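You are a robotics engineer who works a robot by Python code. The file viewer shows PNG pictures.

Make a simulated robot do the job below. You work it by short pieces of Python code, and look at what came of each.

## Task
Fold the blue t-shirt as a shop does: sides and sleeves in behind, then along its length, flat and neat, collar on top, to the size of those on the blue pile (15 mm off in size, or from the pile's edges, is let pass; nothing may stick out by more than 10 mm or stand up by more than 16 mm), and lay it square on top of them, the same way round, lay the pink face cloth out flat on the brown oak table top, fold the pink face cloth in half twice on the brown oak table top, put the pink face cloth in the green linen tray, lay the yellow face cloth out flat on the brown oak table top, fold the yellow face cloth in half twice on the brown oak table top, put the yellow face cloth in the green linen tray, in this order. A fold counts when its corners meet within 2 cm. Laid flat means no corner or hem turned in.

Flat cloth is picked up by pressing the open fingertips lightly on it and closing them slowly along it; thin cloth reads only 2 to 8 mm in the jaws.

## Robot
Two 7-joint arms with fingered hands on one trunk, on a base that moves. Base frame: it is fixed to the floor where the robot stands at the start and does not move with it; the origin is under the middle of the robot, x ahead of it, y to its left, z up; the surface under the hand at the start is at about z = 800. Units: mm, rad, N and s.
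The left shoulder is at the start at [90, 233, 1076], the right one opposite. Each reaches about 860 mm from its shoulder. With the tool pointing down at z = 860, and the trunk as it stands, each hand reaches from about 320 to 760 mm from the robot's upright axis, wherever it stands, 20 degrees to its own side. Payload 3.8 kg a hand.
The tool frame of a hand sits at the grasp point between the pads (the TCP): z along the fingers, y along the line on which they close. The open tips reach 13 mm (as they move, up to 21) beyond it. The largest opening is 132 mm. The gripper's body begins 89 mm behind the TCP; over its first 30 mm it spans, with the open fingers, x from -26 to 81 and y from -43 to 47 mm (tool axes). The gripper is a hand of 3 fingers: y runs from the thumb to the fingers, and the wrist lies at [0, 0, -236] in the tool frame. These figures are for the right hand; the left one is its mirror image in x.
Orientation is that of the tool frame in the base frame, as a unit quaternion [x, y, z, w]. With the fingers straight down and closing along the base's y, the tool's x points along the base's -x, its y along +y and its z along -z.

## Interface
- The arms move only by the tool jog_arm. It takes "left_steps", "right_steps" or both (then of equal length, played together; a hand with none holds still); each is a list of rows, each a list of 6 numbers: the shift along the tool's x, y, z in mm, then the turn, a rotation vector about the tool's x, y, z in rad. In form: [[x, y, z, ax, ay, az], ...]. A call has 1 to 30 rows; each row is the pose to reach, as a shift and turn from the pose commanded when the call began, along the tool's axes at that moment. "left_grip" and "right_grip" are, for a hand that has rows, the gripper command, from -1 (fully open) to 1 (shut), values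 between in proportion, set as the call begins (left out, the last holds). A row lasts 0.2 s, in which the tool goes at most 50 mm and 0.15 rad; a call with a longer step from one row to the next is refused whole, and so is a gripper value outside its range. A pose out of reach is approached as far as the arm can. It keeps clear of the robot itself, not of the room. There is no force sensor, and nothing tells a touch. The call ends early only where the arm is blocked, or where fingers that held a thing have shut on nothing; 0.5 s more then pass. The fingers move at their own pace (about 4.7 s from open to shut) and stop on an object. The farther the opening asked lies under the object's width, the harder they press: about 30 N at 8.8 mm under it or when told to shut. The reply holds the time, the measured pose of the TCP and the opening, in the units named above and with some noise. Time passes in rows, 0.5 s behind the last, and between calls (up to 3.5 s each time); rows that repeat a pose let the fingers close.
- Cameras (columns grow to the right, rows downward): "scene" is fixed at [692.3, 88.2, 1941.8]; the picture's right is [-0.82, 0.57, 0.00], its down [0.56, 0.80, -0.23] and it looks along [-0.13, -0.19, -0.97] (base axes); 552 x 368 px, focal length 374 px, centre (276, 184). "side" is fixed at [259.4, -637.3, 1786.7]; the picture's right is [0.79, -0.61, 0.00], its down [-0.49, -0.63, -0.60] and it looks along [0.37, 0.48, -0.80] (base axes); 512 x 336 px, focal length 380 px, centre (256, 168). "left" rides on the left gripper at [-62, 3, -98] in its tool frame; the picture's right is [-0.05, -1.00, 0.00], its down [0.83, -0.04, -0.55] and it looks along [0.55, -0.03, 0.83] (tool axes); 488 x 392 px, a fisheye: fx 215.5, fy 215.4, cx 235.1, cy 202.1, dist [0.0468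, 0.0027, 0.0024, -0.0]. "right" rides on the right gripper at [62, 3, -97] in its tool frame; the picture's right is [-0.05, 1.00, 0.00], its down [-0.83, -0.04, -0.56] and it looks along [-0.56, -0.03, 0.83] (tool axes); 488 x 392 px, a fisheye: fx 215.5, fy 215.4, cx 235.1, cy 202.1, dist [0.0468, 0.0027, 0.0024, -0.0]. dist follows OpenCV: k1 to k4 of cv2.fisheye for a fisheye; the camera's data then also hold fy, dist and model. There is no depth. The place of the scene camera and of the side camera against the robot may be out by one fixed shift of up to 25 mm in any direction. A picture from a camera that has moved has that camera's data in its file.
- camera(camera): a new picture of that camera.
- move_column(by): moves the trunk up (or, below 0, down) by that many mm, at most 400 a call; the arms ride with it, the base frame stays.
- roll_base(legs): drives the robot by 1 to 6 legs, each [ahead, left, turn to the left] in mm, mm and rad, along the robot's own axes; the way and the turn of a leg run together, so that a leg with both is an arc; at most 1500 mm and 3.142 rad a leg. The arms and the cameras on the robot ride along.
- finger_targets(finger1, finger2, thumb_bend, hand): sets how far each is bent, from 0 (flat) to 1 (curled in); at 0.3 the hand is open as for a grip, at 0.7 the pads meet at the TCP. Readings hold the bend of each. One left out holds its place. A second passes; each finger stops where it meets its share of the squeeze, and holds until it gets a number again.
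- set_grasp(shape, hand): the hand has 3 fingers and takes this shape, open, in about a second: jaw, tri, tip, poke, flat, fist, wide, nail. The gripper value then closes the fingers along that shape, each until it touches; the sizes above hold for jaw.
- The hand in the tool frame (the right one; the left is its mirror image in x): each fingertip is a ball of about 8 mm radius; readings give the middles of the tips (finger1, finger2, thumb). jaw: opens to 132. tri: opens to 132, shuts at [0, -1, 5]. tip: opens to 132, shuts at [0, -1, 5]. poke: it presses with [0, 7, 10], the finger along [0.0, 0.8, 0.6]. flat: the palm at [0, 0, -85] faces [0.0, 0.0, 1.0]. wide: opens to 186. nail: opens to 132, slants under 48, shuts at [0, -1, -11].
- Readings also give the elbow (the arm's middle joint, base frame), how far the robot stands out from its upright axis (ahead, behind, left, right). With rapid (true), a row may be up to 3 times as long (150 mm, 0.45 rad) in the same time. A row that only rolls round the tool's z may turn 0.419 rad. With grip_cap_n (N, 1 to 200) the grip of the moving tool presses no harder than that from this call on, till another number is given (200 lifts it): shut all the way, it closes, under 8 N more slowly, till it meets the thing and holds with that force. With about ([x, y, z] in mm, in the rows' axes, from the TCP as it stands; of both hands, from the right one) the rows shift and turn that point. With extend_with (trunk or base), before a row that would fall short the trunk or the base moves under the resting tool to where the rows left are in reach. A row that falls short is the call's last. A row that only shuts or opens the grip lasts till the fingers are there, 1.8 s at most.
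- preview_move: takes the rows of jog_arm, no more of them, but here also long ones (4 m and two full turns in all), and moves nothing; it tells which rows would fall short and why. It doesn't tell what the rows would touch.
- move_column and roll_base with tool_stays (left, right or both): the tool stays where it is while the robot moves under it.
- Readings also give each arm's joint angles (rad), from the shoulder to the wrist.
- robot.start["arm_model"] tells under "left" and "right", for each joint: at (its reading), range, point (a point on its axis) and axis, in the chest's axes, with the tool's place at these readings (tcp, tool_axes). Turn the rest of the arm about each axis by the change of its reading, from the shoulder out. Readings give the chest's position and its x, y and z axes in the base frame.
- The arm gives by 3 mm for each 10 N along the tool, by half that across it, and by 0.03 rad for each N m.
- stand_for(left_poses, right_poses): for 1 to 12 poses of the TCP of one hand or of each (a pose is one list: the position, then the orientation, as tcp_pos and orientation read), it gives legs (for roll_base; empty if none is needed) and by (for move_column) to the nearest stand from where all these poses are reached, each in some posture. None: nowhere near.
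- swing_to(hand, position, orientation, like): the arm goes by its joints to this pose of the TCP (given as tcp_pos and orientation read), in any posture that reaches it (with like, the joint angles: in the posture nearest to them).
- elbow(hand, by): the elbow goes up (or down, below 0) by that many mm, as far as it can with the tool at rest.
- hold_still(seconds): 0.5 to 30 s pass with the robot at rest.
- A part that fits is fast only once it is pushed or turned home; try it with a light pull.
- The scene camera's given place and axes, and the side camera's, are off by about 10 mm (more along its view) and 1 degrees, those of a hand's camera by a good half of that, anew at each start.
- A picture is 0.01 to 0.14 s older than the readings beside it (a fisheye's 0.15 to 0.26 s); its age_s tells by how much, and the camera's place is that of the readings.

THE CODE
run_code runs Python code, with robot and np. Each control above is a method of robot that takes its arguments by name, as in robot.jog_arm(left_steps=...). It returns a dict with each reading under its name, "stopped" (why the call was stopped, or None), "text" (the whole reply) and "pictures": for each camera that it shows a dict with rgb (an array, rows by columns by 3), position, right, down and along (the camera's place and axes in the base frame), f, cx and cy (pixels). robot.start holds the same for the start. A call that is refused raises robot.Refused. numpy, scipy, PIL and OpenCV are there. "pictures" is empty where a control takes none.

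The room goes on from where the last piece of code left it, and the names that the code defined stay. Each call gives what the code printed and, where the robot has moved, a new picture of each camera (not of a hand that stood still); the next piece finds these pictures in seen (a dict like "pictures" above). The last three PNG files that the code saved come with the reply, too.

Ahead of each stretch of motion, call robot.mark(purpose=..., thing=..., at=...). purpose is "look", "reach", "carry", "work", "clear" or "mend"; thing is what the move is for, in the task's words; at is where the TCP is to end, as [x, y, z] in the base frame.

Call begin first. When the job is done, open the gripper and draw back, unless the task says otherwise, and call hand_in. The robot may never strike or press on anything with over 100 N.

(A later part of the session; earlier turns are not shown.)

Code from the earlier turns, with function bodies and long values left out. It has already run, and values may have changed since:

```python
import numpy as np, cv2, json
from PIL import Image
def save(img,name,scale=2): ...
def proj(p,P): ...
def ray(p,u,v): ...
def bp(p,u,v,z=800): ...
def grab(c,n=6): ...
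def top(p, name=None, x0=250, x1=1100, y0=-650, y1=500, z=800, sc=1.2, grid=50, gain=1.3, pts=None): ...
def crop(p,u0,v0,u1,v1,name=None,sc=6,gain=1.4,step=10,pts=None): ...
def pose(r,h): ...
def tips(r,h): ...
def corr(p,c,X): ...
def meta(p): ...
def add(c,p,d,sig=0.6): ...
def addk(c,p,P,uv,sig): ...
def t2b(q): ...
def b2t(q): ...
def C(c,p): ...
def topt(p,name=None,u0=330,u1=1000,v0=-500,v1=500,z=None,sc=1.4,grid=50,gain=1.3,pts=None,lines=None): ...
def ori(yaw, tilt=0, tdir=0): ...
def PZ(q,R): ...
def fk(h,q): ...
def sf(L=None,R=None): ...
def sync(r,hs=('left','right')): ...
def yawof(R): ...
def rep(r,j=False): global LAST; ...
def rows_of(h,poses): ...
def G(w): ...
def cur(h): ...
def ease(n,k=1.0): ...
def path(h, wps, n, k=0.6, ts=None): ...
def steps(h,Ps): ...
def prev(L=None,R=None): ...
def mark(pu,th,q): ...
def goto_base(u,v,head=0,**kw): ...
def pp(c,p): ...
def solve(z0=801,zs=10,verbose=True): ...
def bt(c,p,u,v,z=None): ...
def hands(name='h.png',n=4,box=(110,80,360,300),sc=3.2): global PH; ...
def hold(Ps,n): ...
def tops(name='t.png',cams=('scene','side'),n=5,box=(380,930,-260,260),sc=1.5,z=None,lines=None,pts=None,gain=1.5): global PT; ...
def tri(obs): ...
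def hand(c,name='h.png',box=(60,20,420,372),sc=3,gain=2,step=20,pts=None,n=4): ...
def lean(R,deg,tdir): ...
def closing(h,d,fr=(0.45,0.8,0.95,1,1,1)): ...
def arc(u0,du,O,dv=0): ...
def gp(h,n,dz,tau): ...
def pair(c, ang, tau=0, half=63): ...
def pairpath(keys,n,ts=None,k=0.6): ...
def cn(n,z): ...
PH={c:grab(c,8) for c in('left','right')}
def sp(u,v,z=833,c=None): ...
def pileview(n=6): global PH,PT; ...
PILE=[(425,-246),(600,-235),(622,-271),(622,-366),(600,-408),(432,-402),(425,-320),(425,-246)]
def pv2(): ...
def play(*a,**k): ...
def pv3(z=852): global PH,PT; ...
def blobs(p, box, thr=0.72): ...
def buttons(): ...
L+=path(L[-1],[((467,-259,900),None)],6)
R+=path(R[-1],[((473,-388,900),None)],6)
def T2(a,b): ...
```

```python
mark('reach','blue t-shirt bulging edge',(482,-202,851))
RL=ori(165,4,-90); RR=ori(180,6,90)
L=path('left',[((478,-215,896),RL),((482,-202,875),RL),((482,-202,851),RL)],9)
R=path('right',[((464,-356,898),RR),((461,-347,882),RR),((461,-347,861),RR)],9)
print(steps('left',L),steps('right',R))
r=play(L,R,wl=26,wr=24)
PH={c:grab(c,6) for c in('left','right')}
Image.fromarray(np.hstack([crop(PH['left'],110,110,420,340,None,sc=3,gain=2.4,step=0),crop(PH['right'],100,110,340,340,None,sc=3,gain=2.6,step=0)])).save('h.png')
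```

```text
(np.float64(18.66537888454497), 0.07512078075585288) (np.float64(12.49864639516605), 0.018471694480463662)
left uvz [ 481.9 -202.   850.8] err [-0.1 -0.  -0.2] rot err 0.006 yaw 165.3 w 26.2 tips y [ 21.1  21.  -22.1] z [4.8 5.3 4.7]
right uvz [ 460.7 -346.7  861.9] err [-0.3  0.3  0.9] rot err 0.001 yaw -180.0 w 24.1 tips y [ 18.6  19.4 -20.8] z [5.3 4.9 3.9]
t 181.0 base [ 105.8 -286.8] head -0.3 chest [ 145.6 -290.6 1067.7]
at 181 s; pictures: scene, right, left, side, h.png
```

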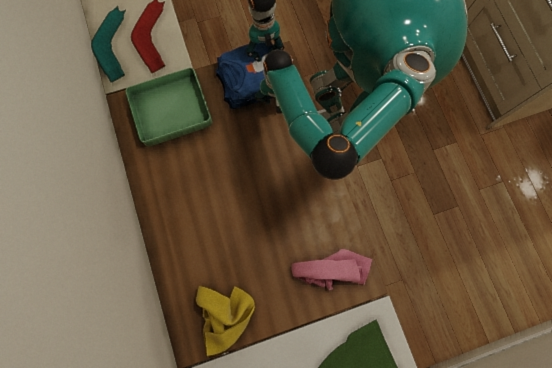

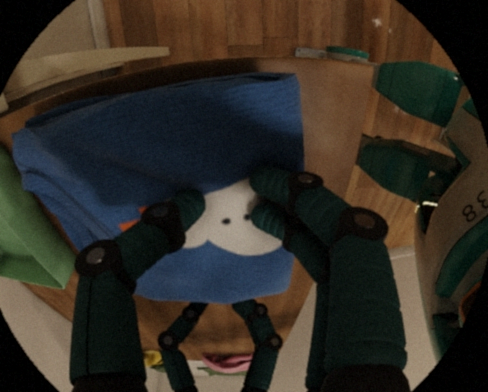

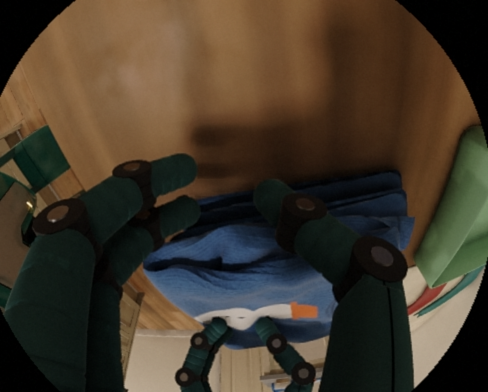

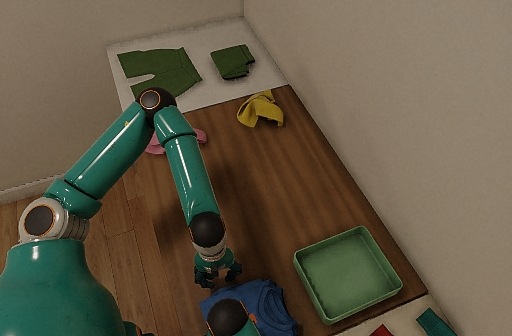

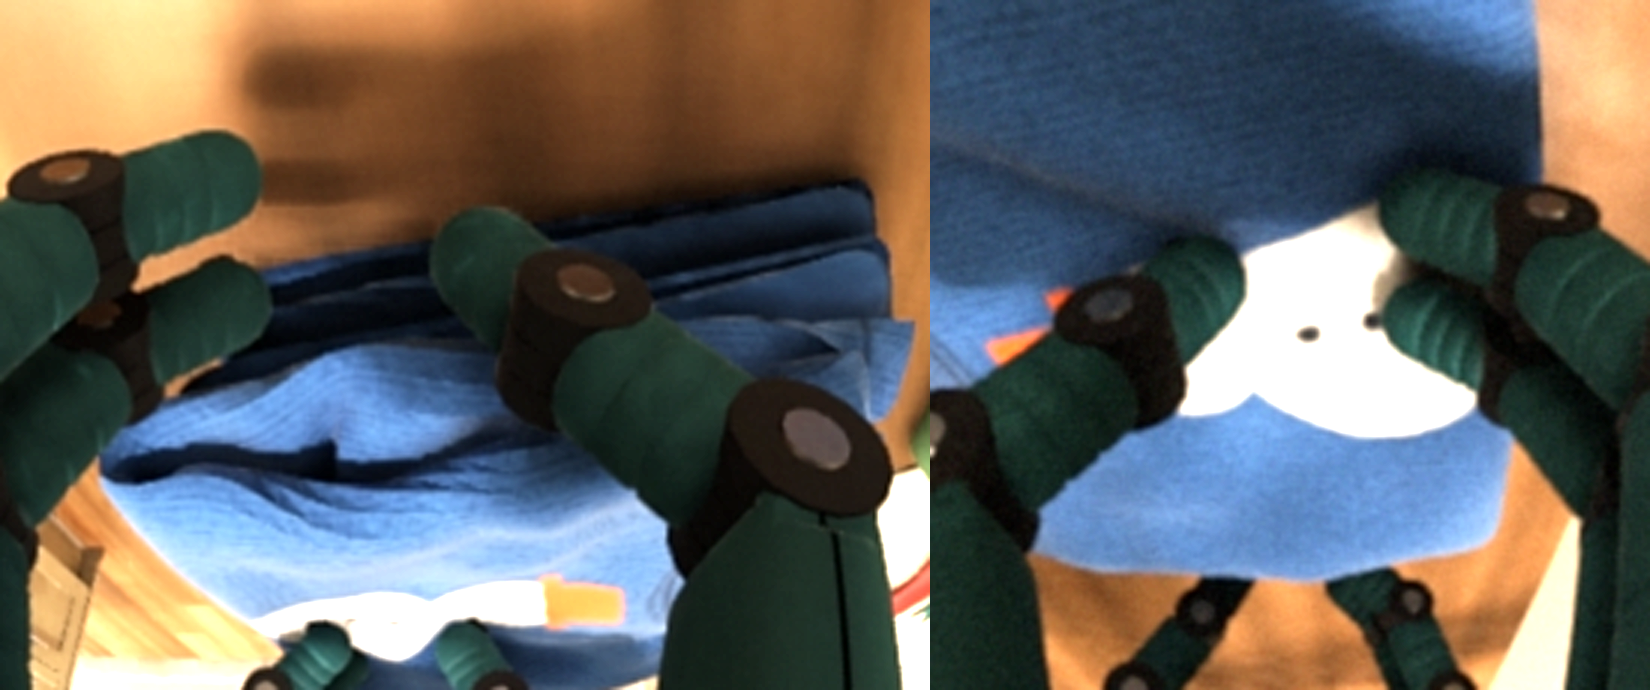

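```python
def onv(c,p,uv,v0):
    a=bt(c,p,uv[0],uv[1],900.); b=bt(c,p,uv[0],uv[1],800.)
    a=np.array(a,float); b=np.array(b,float)
    if len(a)==2: a=np.r_[a,900]; b=np.r_[b,800]
    return a+(b-a)*(v0-a[1])/(b[1]-a[1])
f=lambda x,y:(x/3+110,y/3+110)
print('bulge',onv('left',PH['left'],f(345,345),-223))
print('fold corner',onv('left',PH['left'],f(100,475),-238))
for x,y in((160,480),(240,478),(340,482),(450,470),(510,440)): print('top edge',onv('left',PH['left'],f(x,y),-244))
print('pile top edge',onv('left',PH['left'],f(870,238),-238), onv('left',PH['left'],f(190,385),-246))
print('hem corner',onv('left',PH['left'],f(912,322),-245))
def sideview(c,p,v0,name=None,u0=400,u1=640,z0=790,z1=900,sc=6,gain=2.4):
    U,Z=np.meshgrid(u0+np.arange(int((u1-u0)*sc))/sc,z1-np.arange(int((z1-z0)*sc))/sc)
    uv=proj(C(c,p),t2b(np.stack([U,np.full_like(U,v0),Z],-1))).astype(np.float32)
    im=np.clip(cv2.remap(p['rgb'],uv[...,0]-0.5,uv[...,1]-0.5,cv2.INTER_CUBIC)*float(gain),0,255).astype(np.uint8)
    for z in range(z0,z1,10):
        y=int((z1-z)*sc); im[y-1 if y else 0,::6]=255; cv2.putText(im,str(z),(2,y-2),0,0.4,(255,255,0),1)
    for u in range(u0,u1,20):
        x=int((u-u0)*sc); im[::6,x]=255; cv2.putText(im,str(u),(x+2,12),0,0.4,(255,255,0),1)
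    if name: Image.fromarray(im).save(name)
    return im
sideview('left',PH['left'],-241,'t.png');
```

```text
bulge [ 476.2 -223.   846.3]
fold corner [ 420.1 -238.   858.5]
top edge [ 431.1 -244.   856.5]
top edge [ 449.5 -244.   857.8]
top edge [ 470.3 -244.   861.4]
top edge [ 491.3 -244.   862.1]
top edge [ 503.3 -244.   857.4]
pile top edge [ 600.1 -238.   826.4] [ 431.3 -246.   827.1]
hem corner [ 599.2 -245.   849. ]
at 181 s; pictures: t.png
```

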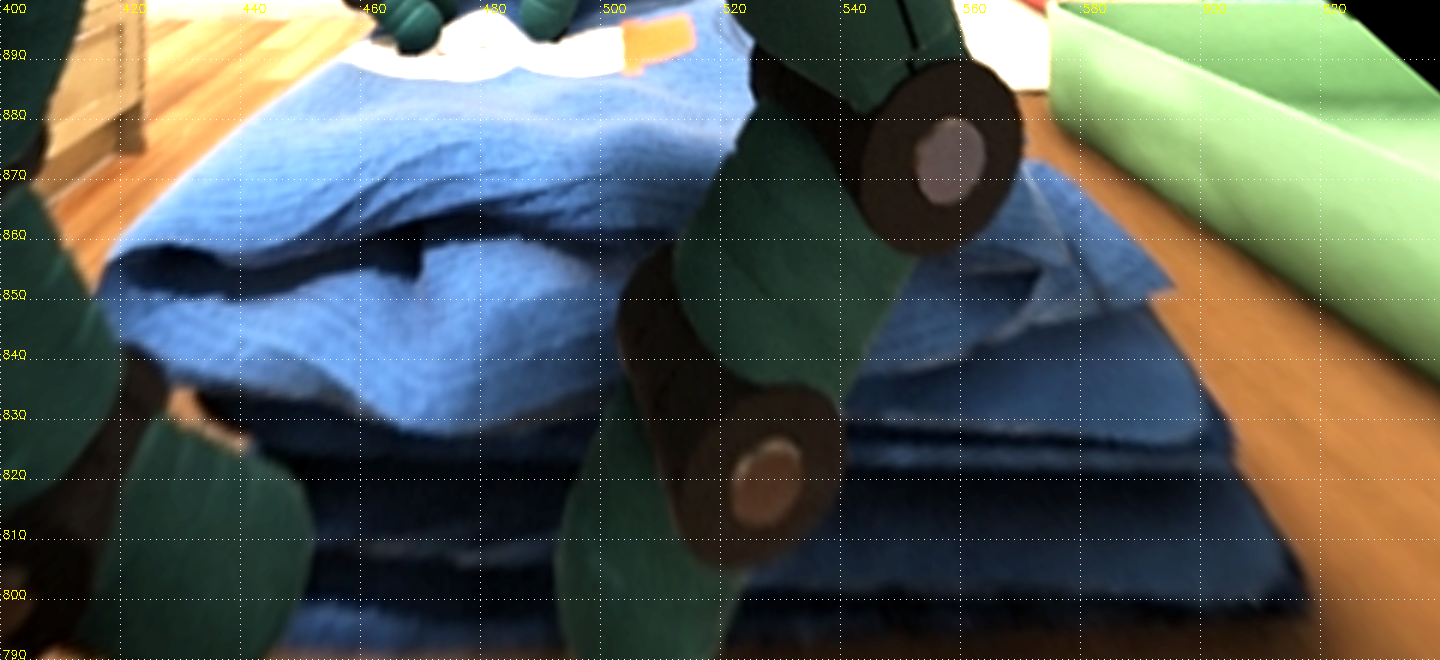

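```python
mark('work','blue t-shirt bulging edge',(484,-234,851))
L=path('left',[((484,-234,851),None)],8); R=path('right',[((461,-347,859.5),None)],2); R=hold(R,6)
r=play(hold(L,1),hold(R,1))
def pv4():
    global PH
    PH={c:grab(c,6) for c in('left','right')}
    Image.fromarray(np.hstack([crop(PH['left'],110,90,440,340,None,sc=2.8,gain=2.4,step=0),crop(PH['right'],0,50,330,300,None,sc=2.8,gain=2.6,step=0)])).save('h.png')
    Image.fromarray(np.hstack([topt(C(c,PH[c]),None,400,660,-440,-200,z=852,sc=3.4,grid=20,gain=2.2,lines=[PILE]) for c in('left','right')])).save('t.png')
pv4()
```

```text
left uvz [ 483.5 -232.6  852.5] err [-0.5  1.4  1.5] rot err 0.009 yaw 165.4 w 24.9 tips y [ 21.1  21.  -21.6] z [4.8 5.3 3.8]
right uvz [ 460.6 -347.2  860.7] err [-0.4 -0.2  1.2] rot err 0.002 yaw -180.0 w 23.9 tips y [ 20.7  19.4 -20.8] z [5.1 4.9 3.9]
t 183.3 base [ 105.8 -286.8] head -0.3 chest [ 145.2 -290.3 1068.1]
at 183 s; pictures: scene, left, side, h.png, t.png
```

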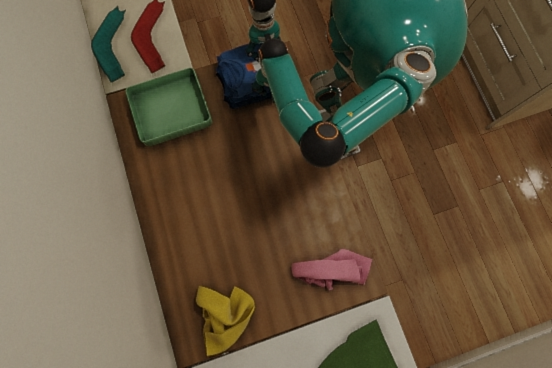

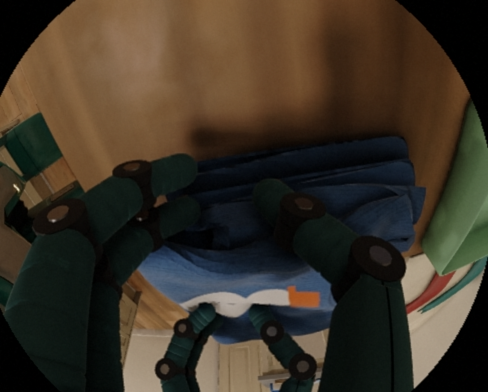

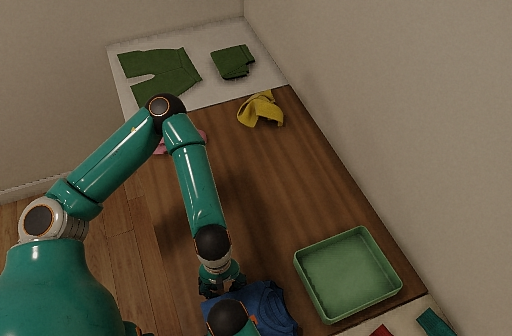

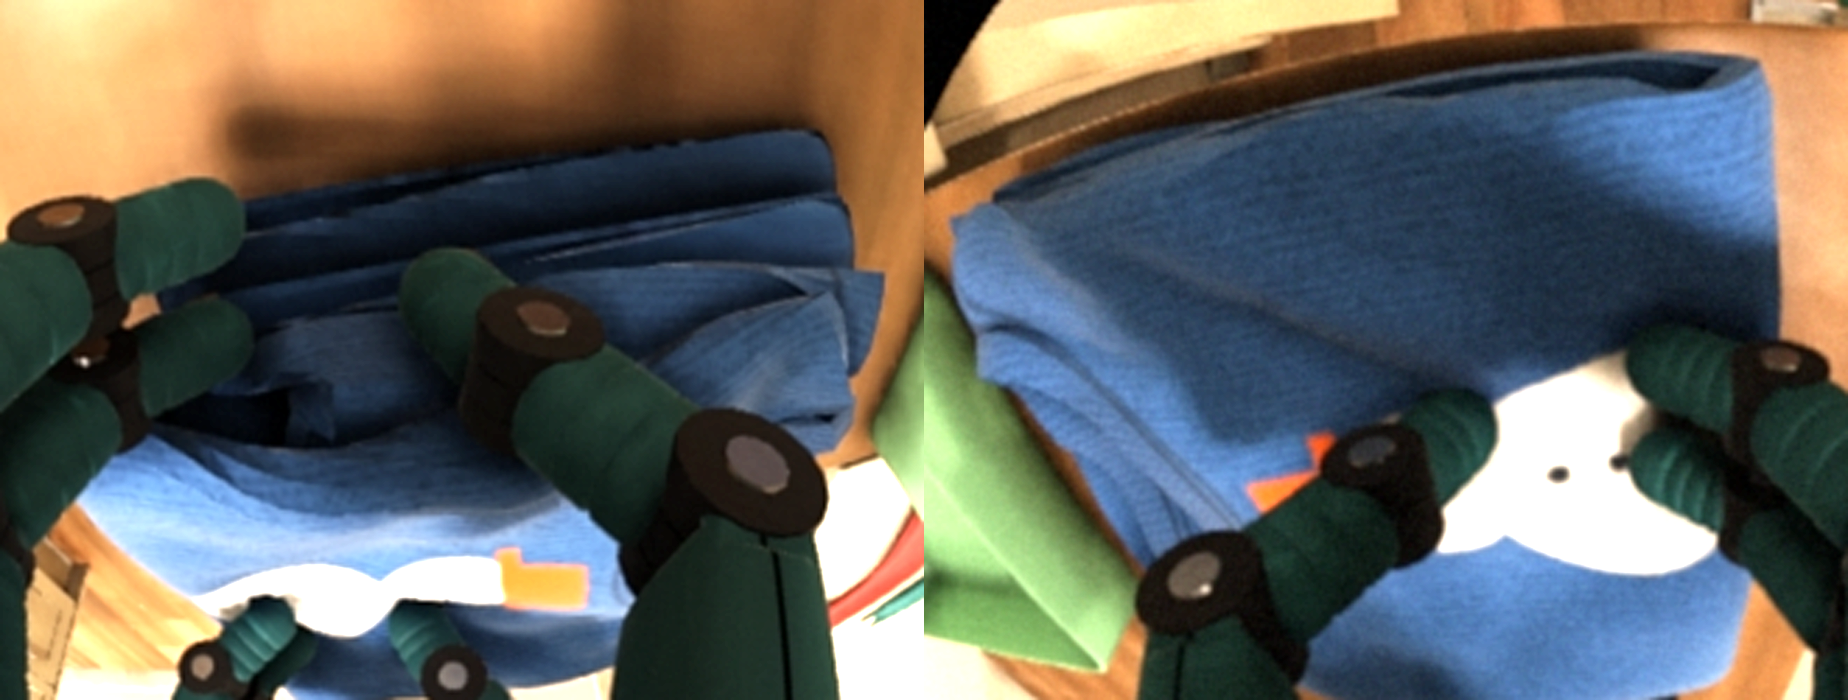

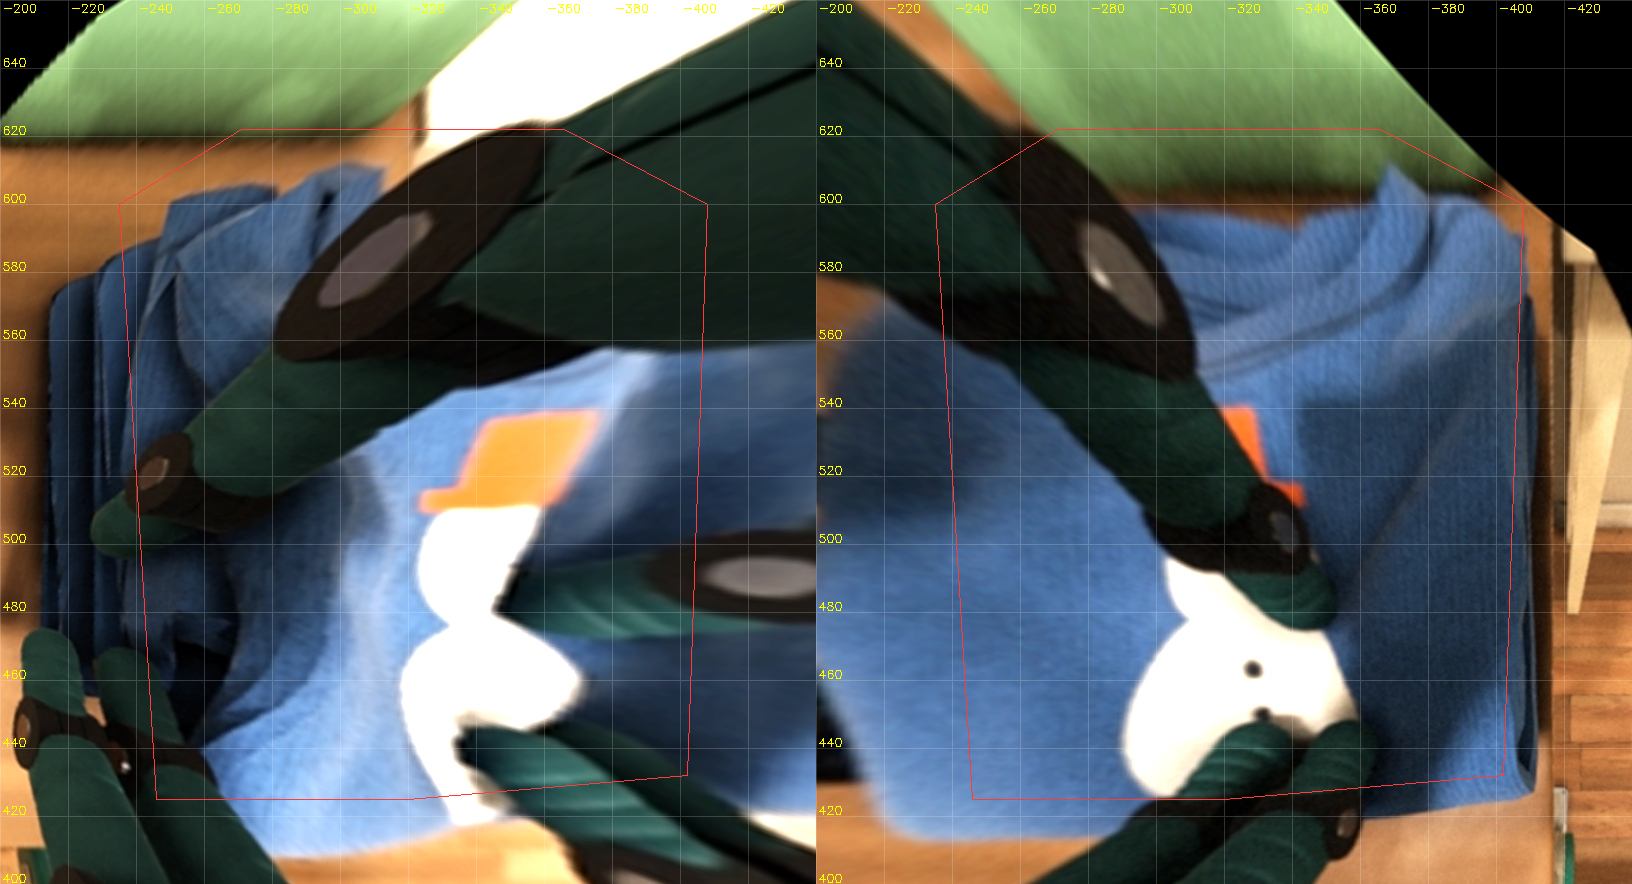

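```python
mark('clear','blue t-shirt',(484,-215,895))
RL=ori(180,4,-90)
L=path('left',[((484,-212,856),None),((484,-210,875),None),((484,-222,897),RL)],8)
r=play(L,None)
pv4()
```

```text
left uvz [ 483.4 -222.2  896.8] err [-0.6 -0.2 -0.2] rot err 0.004 yaw -179.8 w 25.8 tips y [ 21.1  21.  -22. ] z [4.8 5.3 4. ]
right uvz [ 460.7 -347.2  860.8] err [-0.3 -0.2  1.3] rot err 0.002 yaw -180.0 w 24.3 tips y [ 20.7  19.4 -20.8] z [5.1 4.9 3.9]
t 185.5 base [ 105.8 -286.8] head -0.3 chest [ 145.5 -290.4 1067.3]
at 185 s; pictures: scene, left, side, h.png, t.png
```

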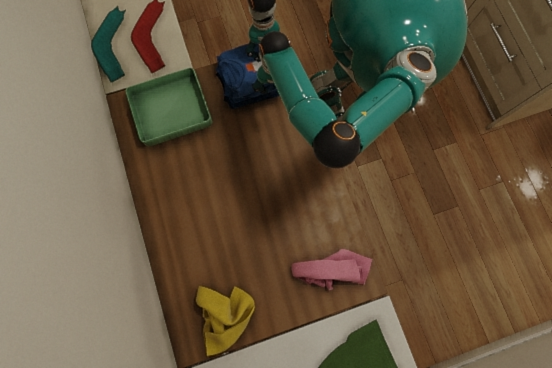

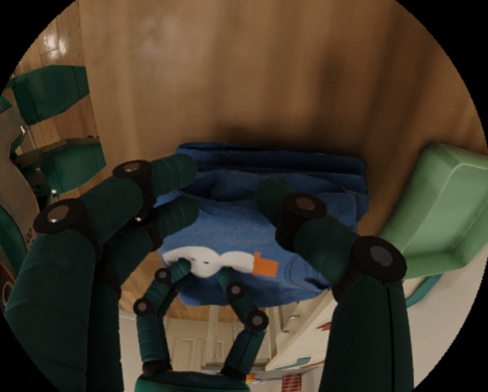

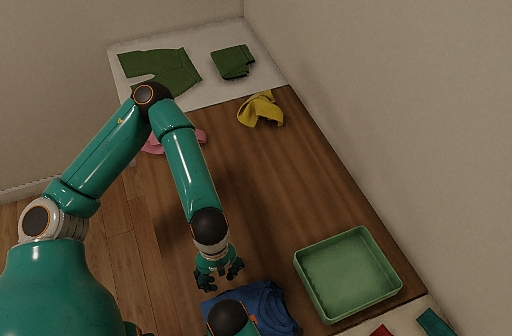

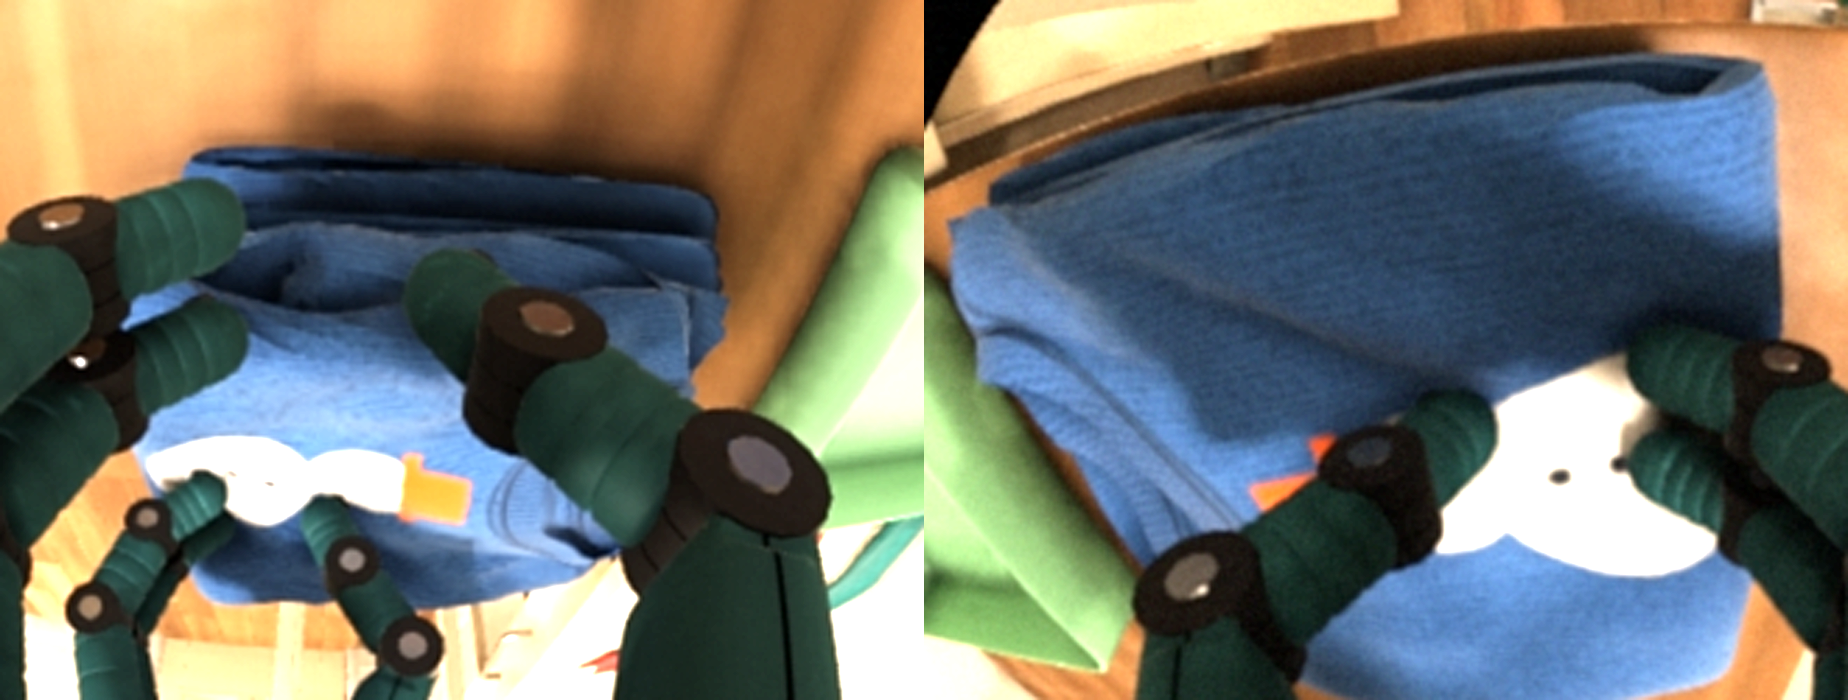

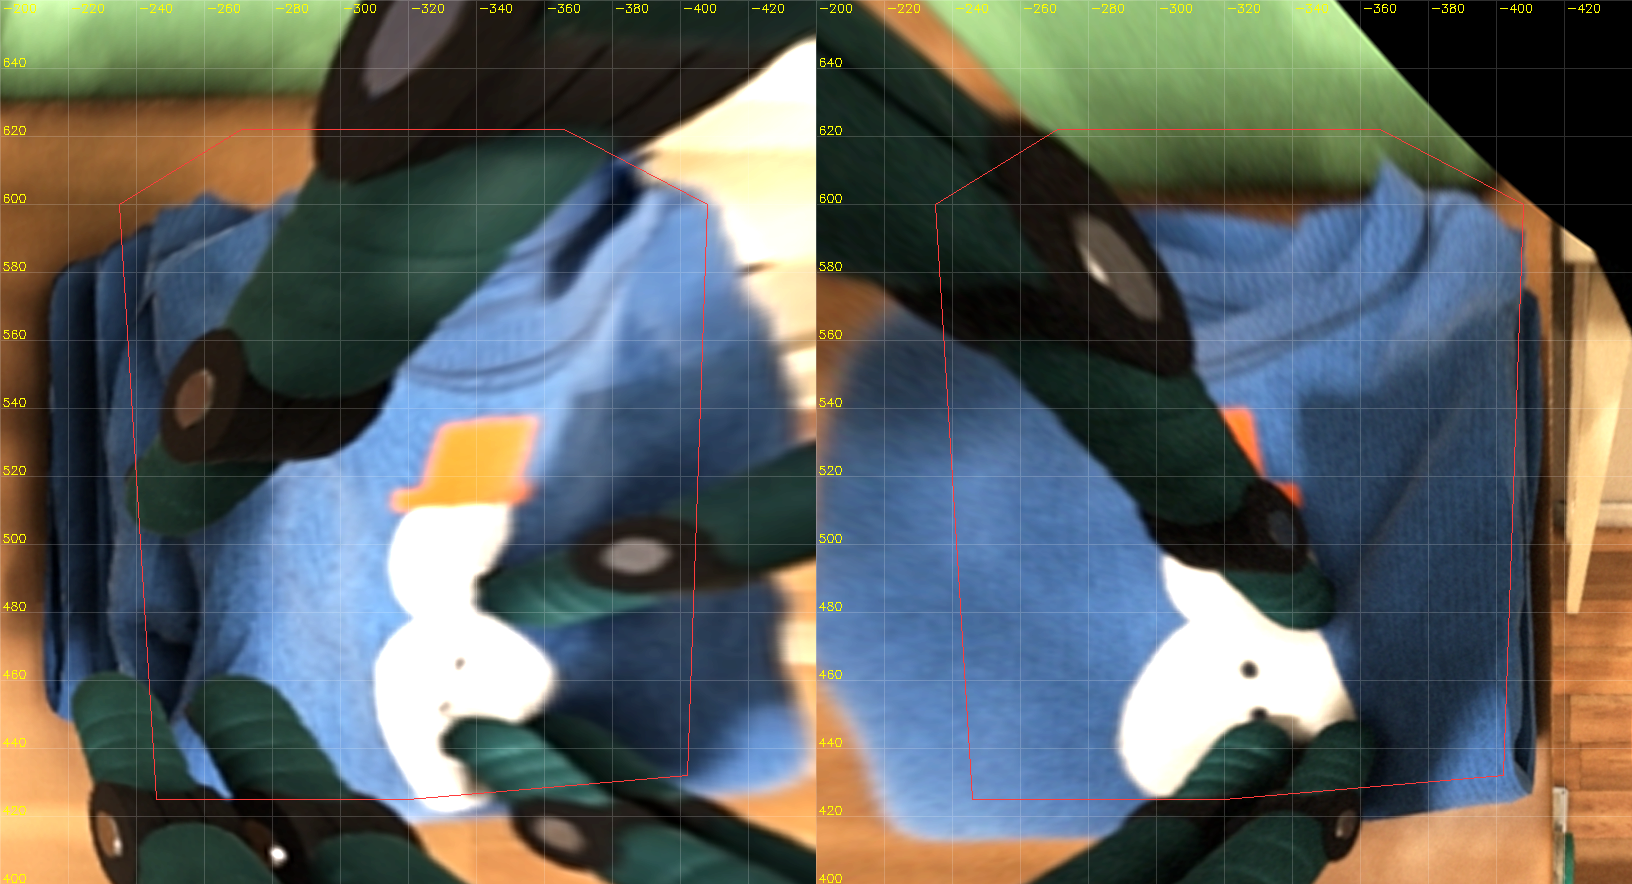

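```python
mark('work','blue t-shirt',(498,-261,862))
RL=ori(180,3,-90); RR=ori(180,3,90)
L=path('left',[((488,-255,893),RL),((488,-261,880),RL),((488,-261,861.5),RL)],9)
R=path('right',[((463,-350,884),None),((484,-384,886),RR),((488,-386,875),RR),((488,-386,860),RR)],9)
print(steps('left',L),steps('right',R))
r=play(L,R,wl=26,wr=26)
L=path('left',[((499,-261,861.5),None)],4); R=path('right',[((498,-386,860),None)],4)
r=play(L,R)
pv4()
```

```text
(np.float64(11.60148124416874), 0.005569454962017627) (np.float64(20.726397620805127), 0.02116004468280257)
left uvz [ 487.5 -261.3  863.2] err [-0.5 -0.3  1.7] rot err 0.007 yaw -179.8 w 25.3 tips y [ 21.1  21.  -22. ] z [4.8 5.3 4. ]
right uvz [ 487.5 -386.3  861.1] err [-0.5 -0.3  1.1] rot err 0.003 yaw -179.9 w 25.6 tips y [ 21.3  20.7 -22.5] z [5.3 5.4 3.7]
t 187.8 base [ 105.8 -286.8] head -0.3 chest [ 145.4 -290.5 1067.4]
left uvz [ 497.6 -261.4  863. ] err [-1.4 -0.4  1.5] rot err 0.003 yaw -179.9 w 27.0 tips y [ 21.4  21.  -22. ] z [5.6 5.3 4. ]
right uvz [ 496.5 -385.9  861.2] err [-1.5  0.1  1.2] rot err 0.005 yaw -179.8 w 28.1 tips y [ 22.4  22.4 -22.5] z [5.2 5.4 3.7]
t 189.1 base [ 105.8 -286.8] head -0.3 chest [ 145.2 -290.5 1067.3]
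at 190 s; pictures: scene, right, left, side, h.png, t.png
```

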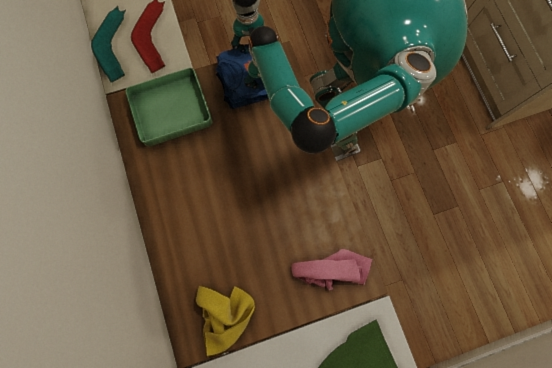

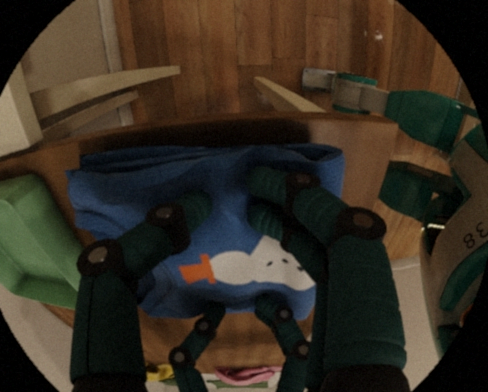

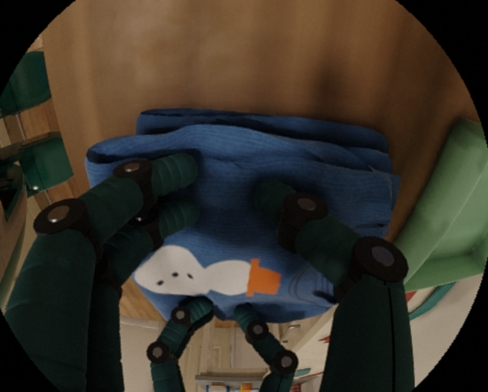

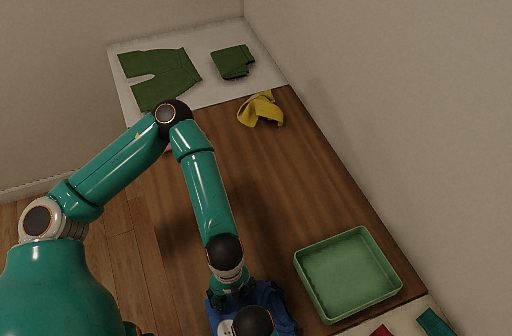

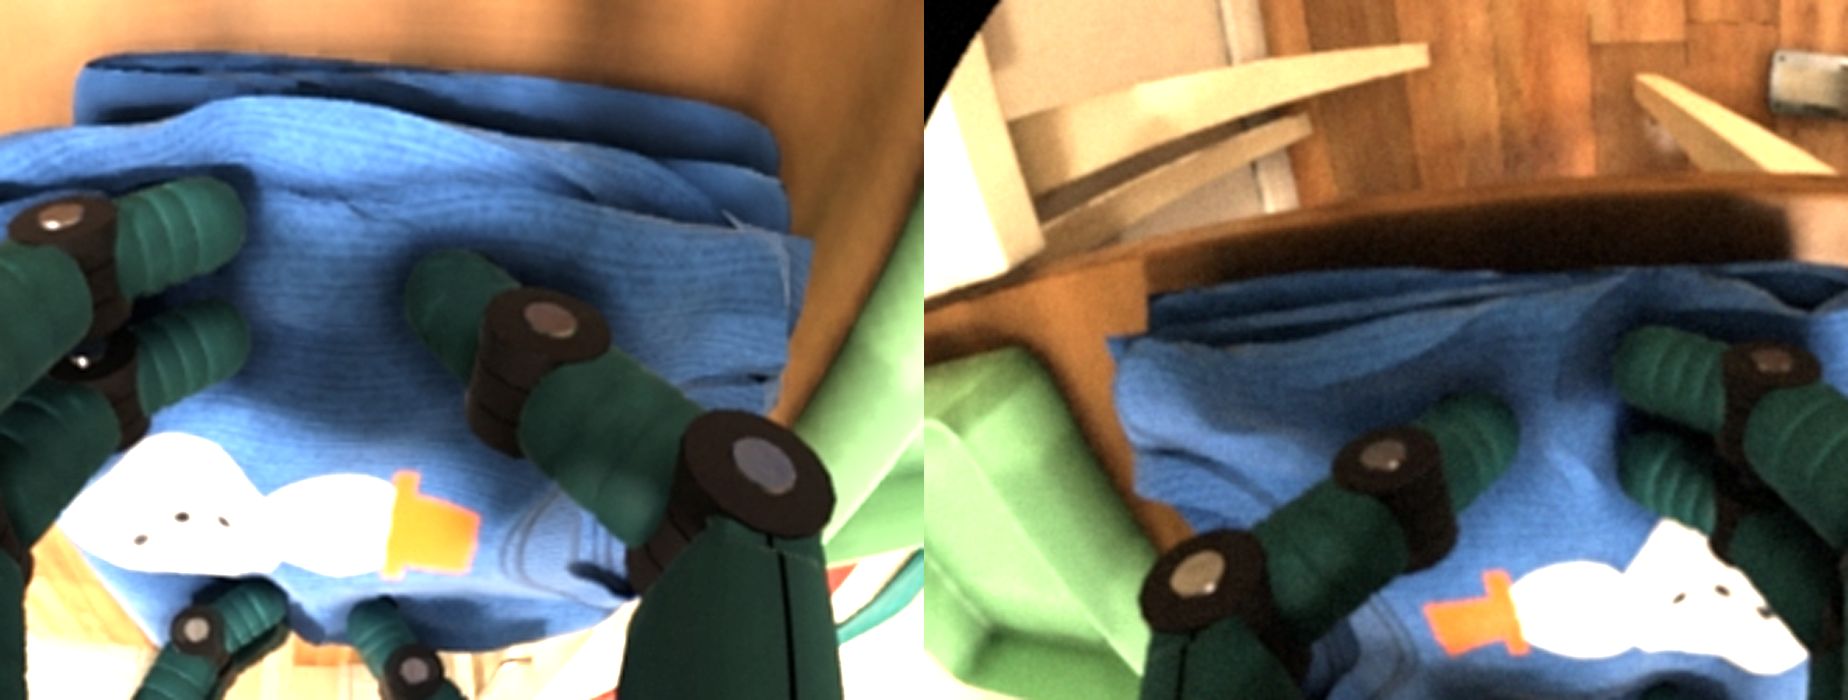

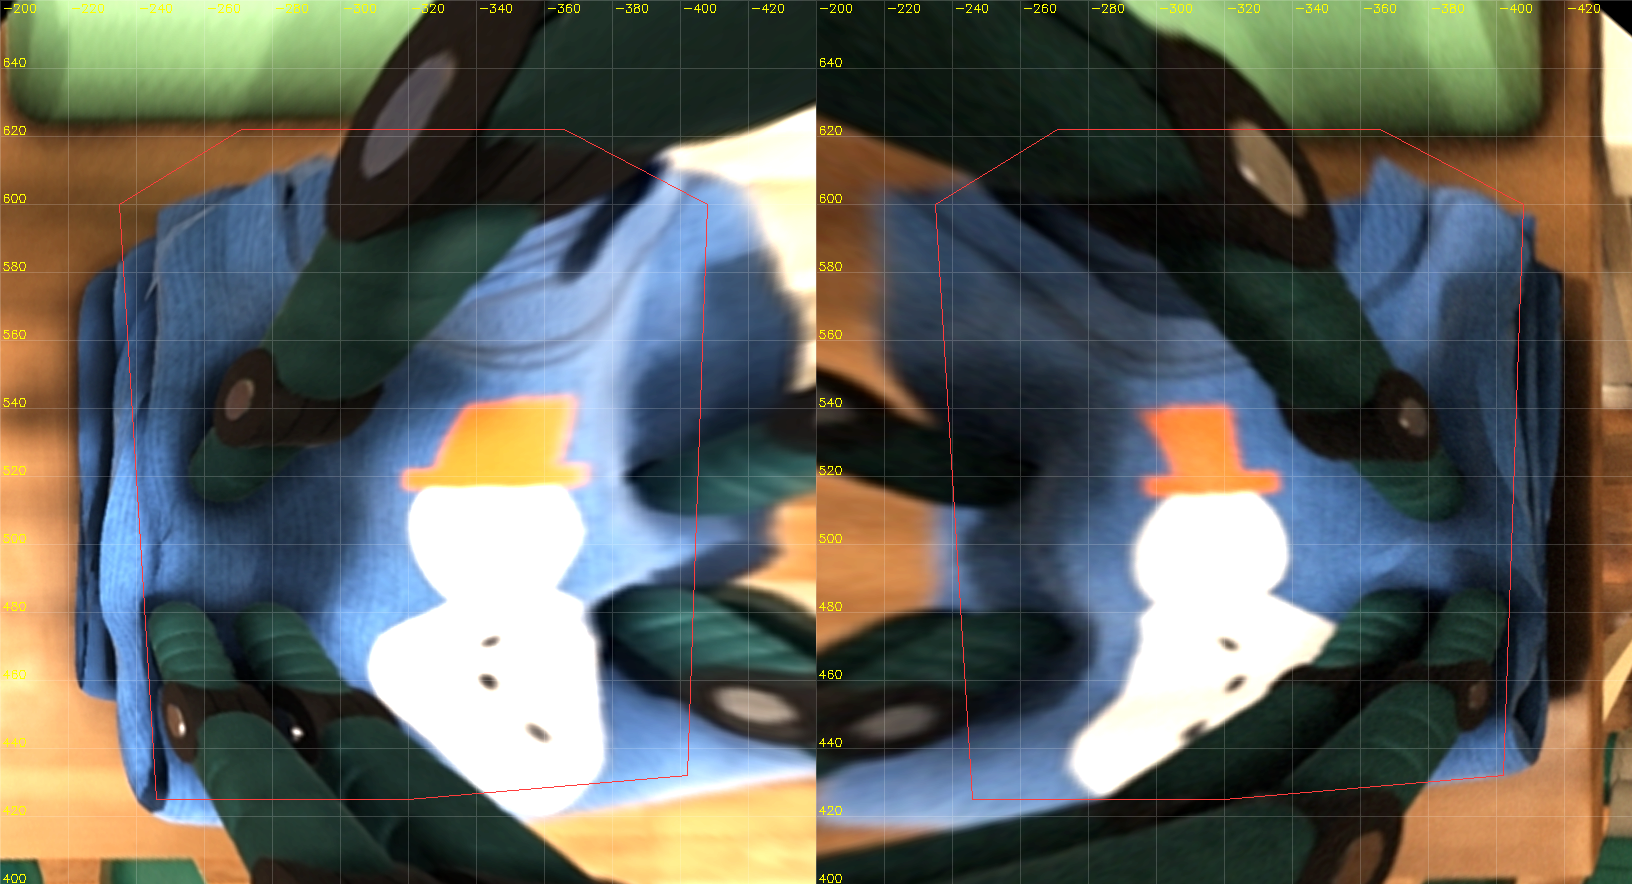

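```python
mark('clear','blue t-shirt',(515,-240,925))
L=path('left',[((499,-261,882),None),((515,-245,925),None)],7); R=path('right',[((498,-386,882),None),((515,-402,925),None)],7)
r=play(L[:2],R[:2],quiet=True) if False else None
r=play(L,R)
pv4()
sd=grab('side',8); crop(sd,180,250,320,336,'a.png',sc=8,gain=2,step=10);
```

```text
left uvz [ 514.6 -245.4  925.8] err [-0.4 -0.4  0.8] rot err 0.003 yaw -179.9 w 25.8 tips y [ 21.3  21.  -22. ] z [5.1 5.3 4. ]
right uvz [ 514.8 -402.   925.2] err [-0.2 -0.   0.2] rot err 0.003 yaw -179.9 w 27.4 tips y [ 20.2  20.3 -22.5] z [5.5 4.7 3.7]
t 191.6 base [ 105.8 -286.8] head -0.3 chest [ 145.5 -290.6 1068.2]
at 192 s; pictures: scene, right, left, side, h.png, t.png, a.png
```

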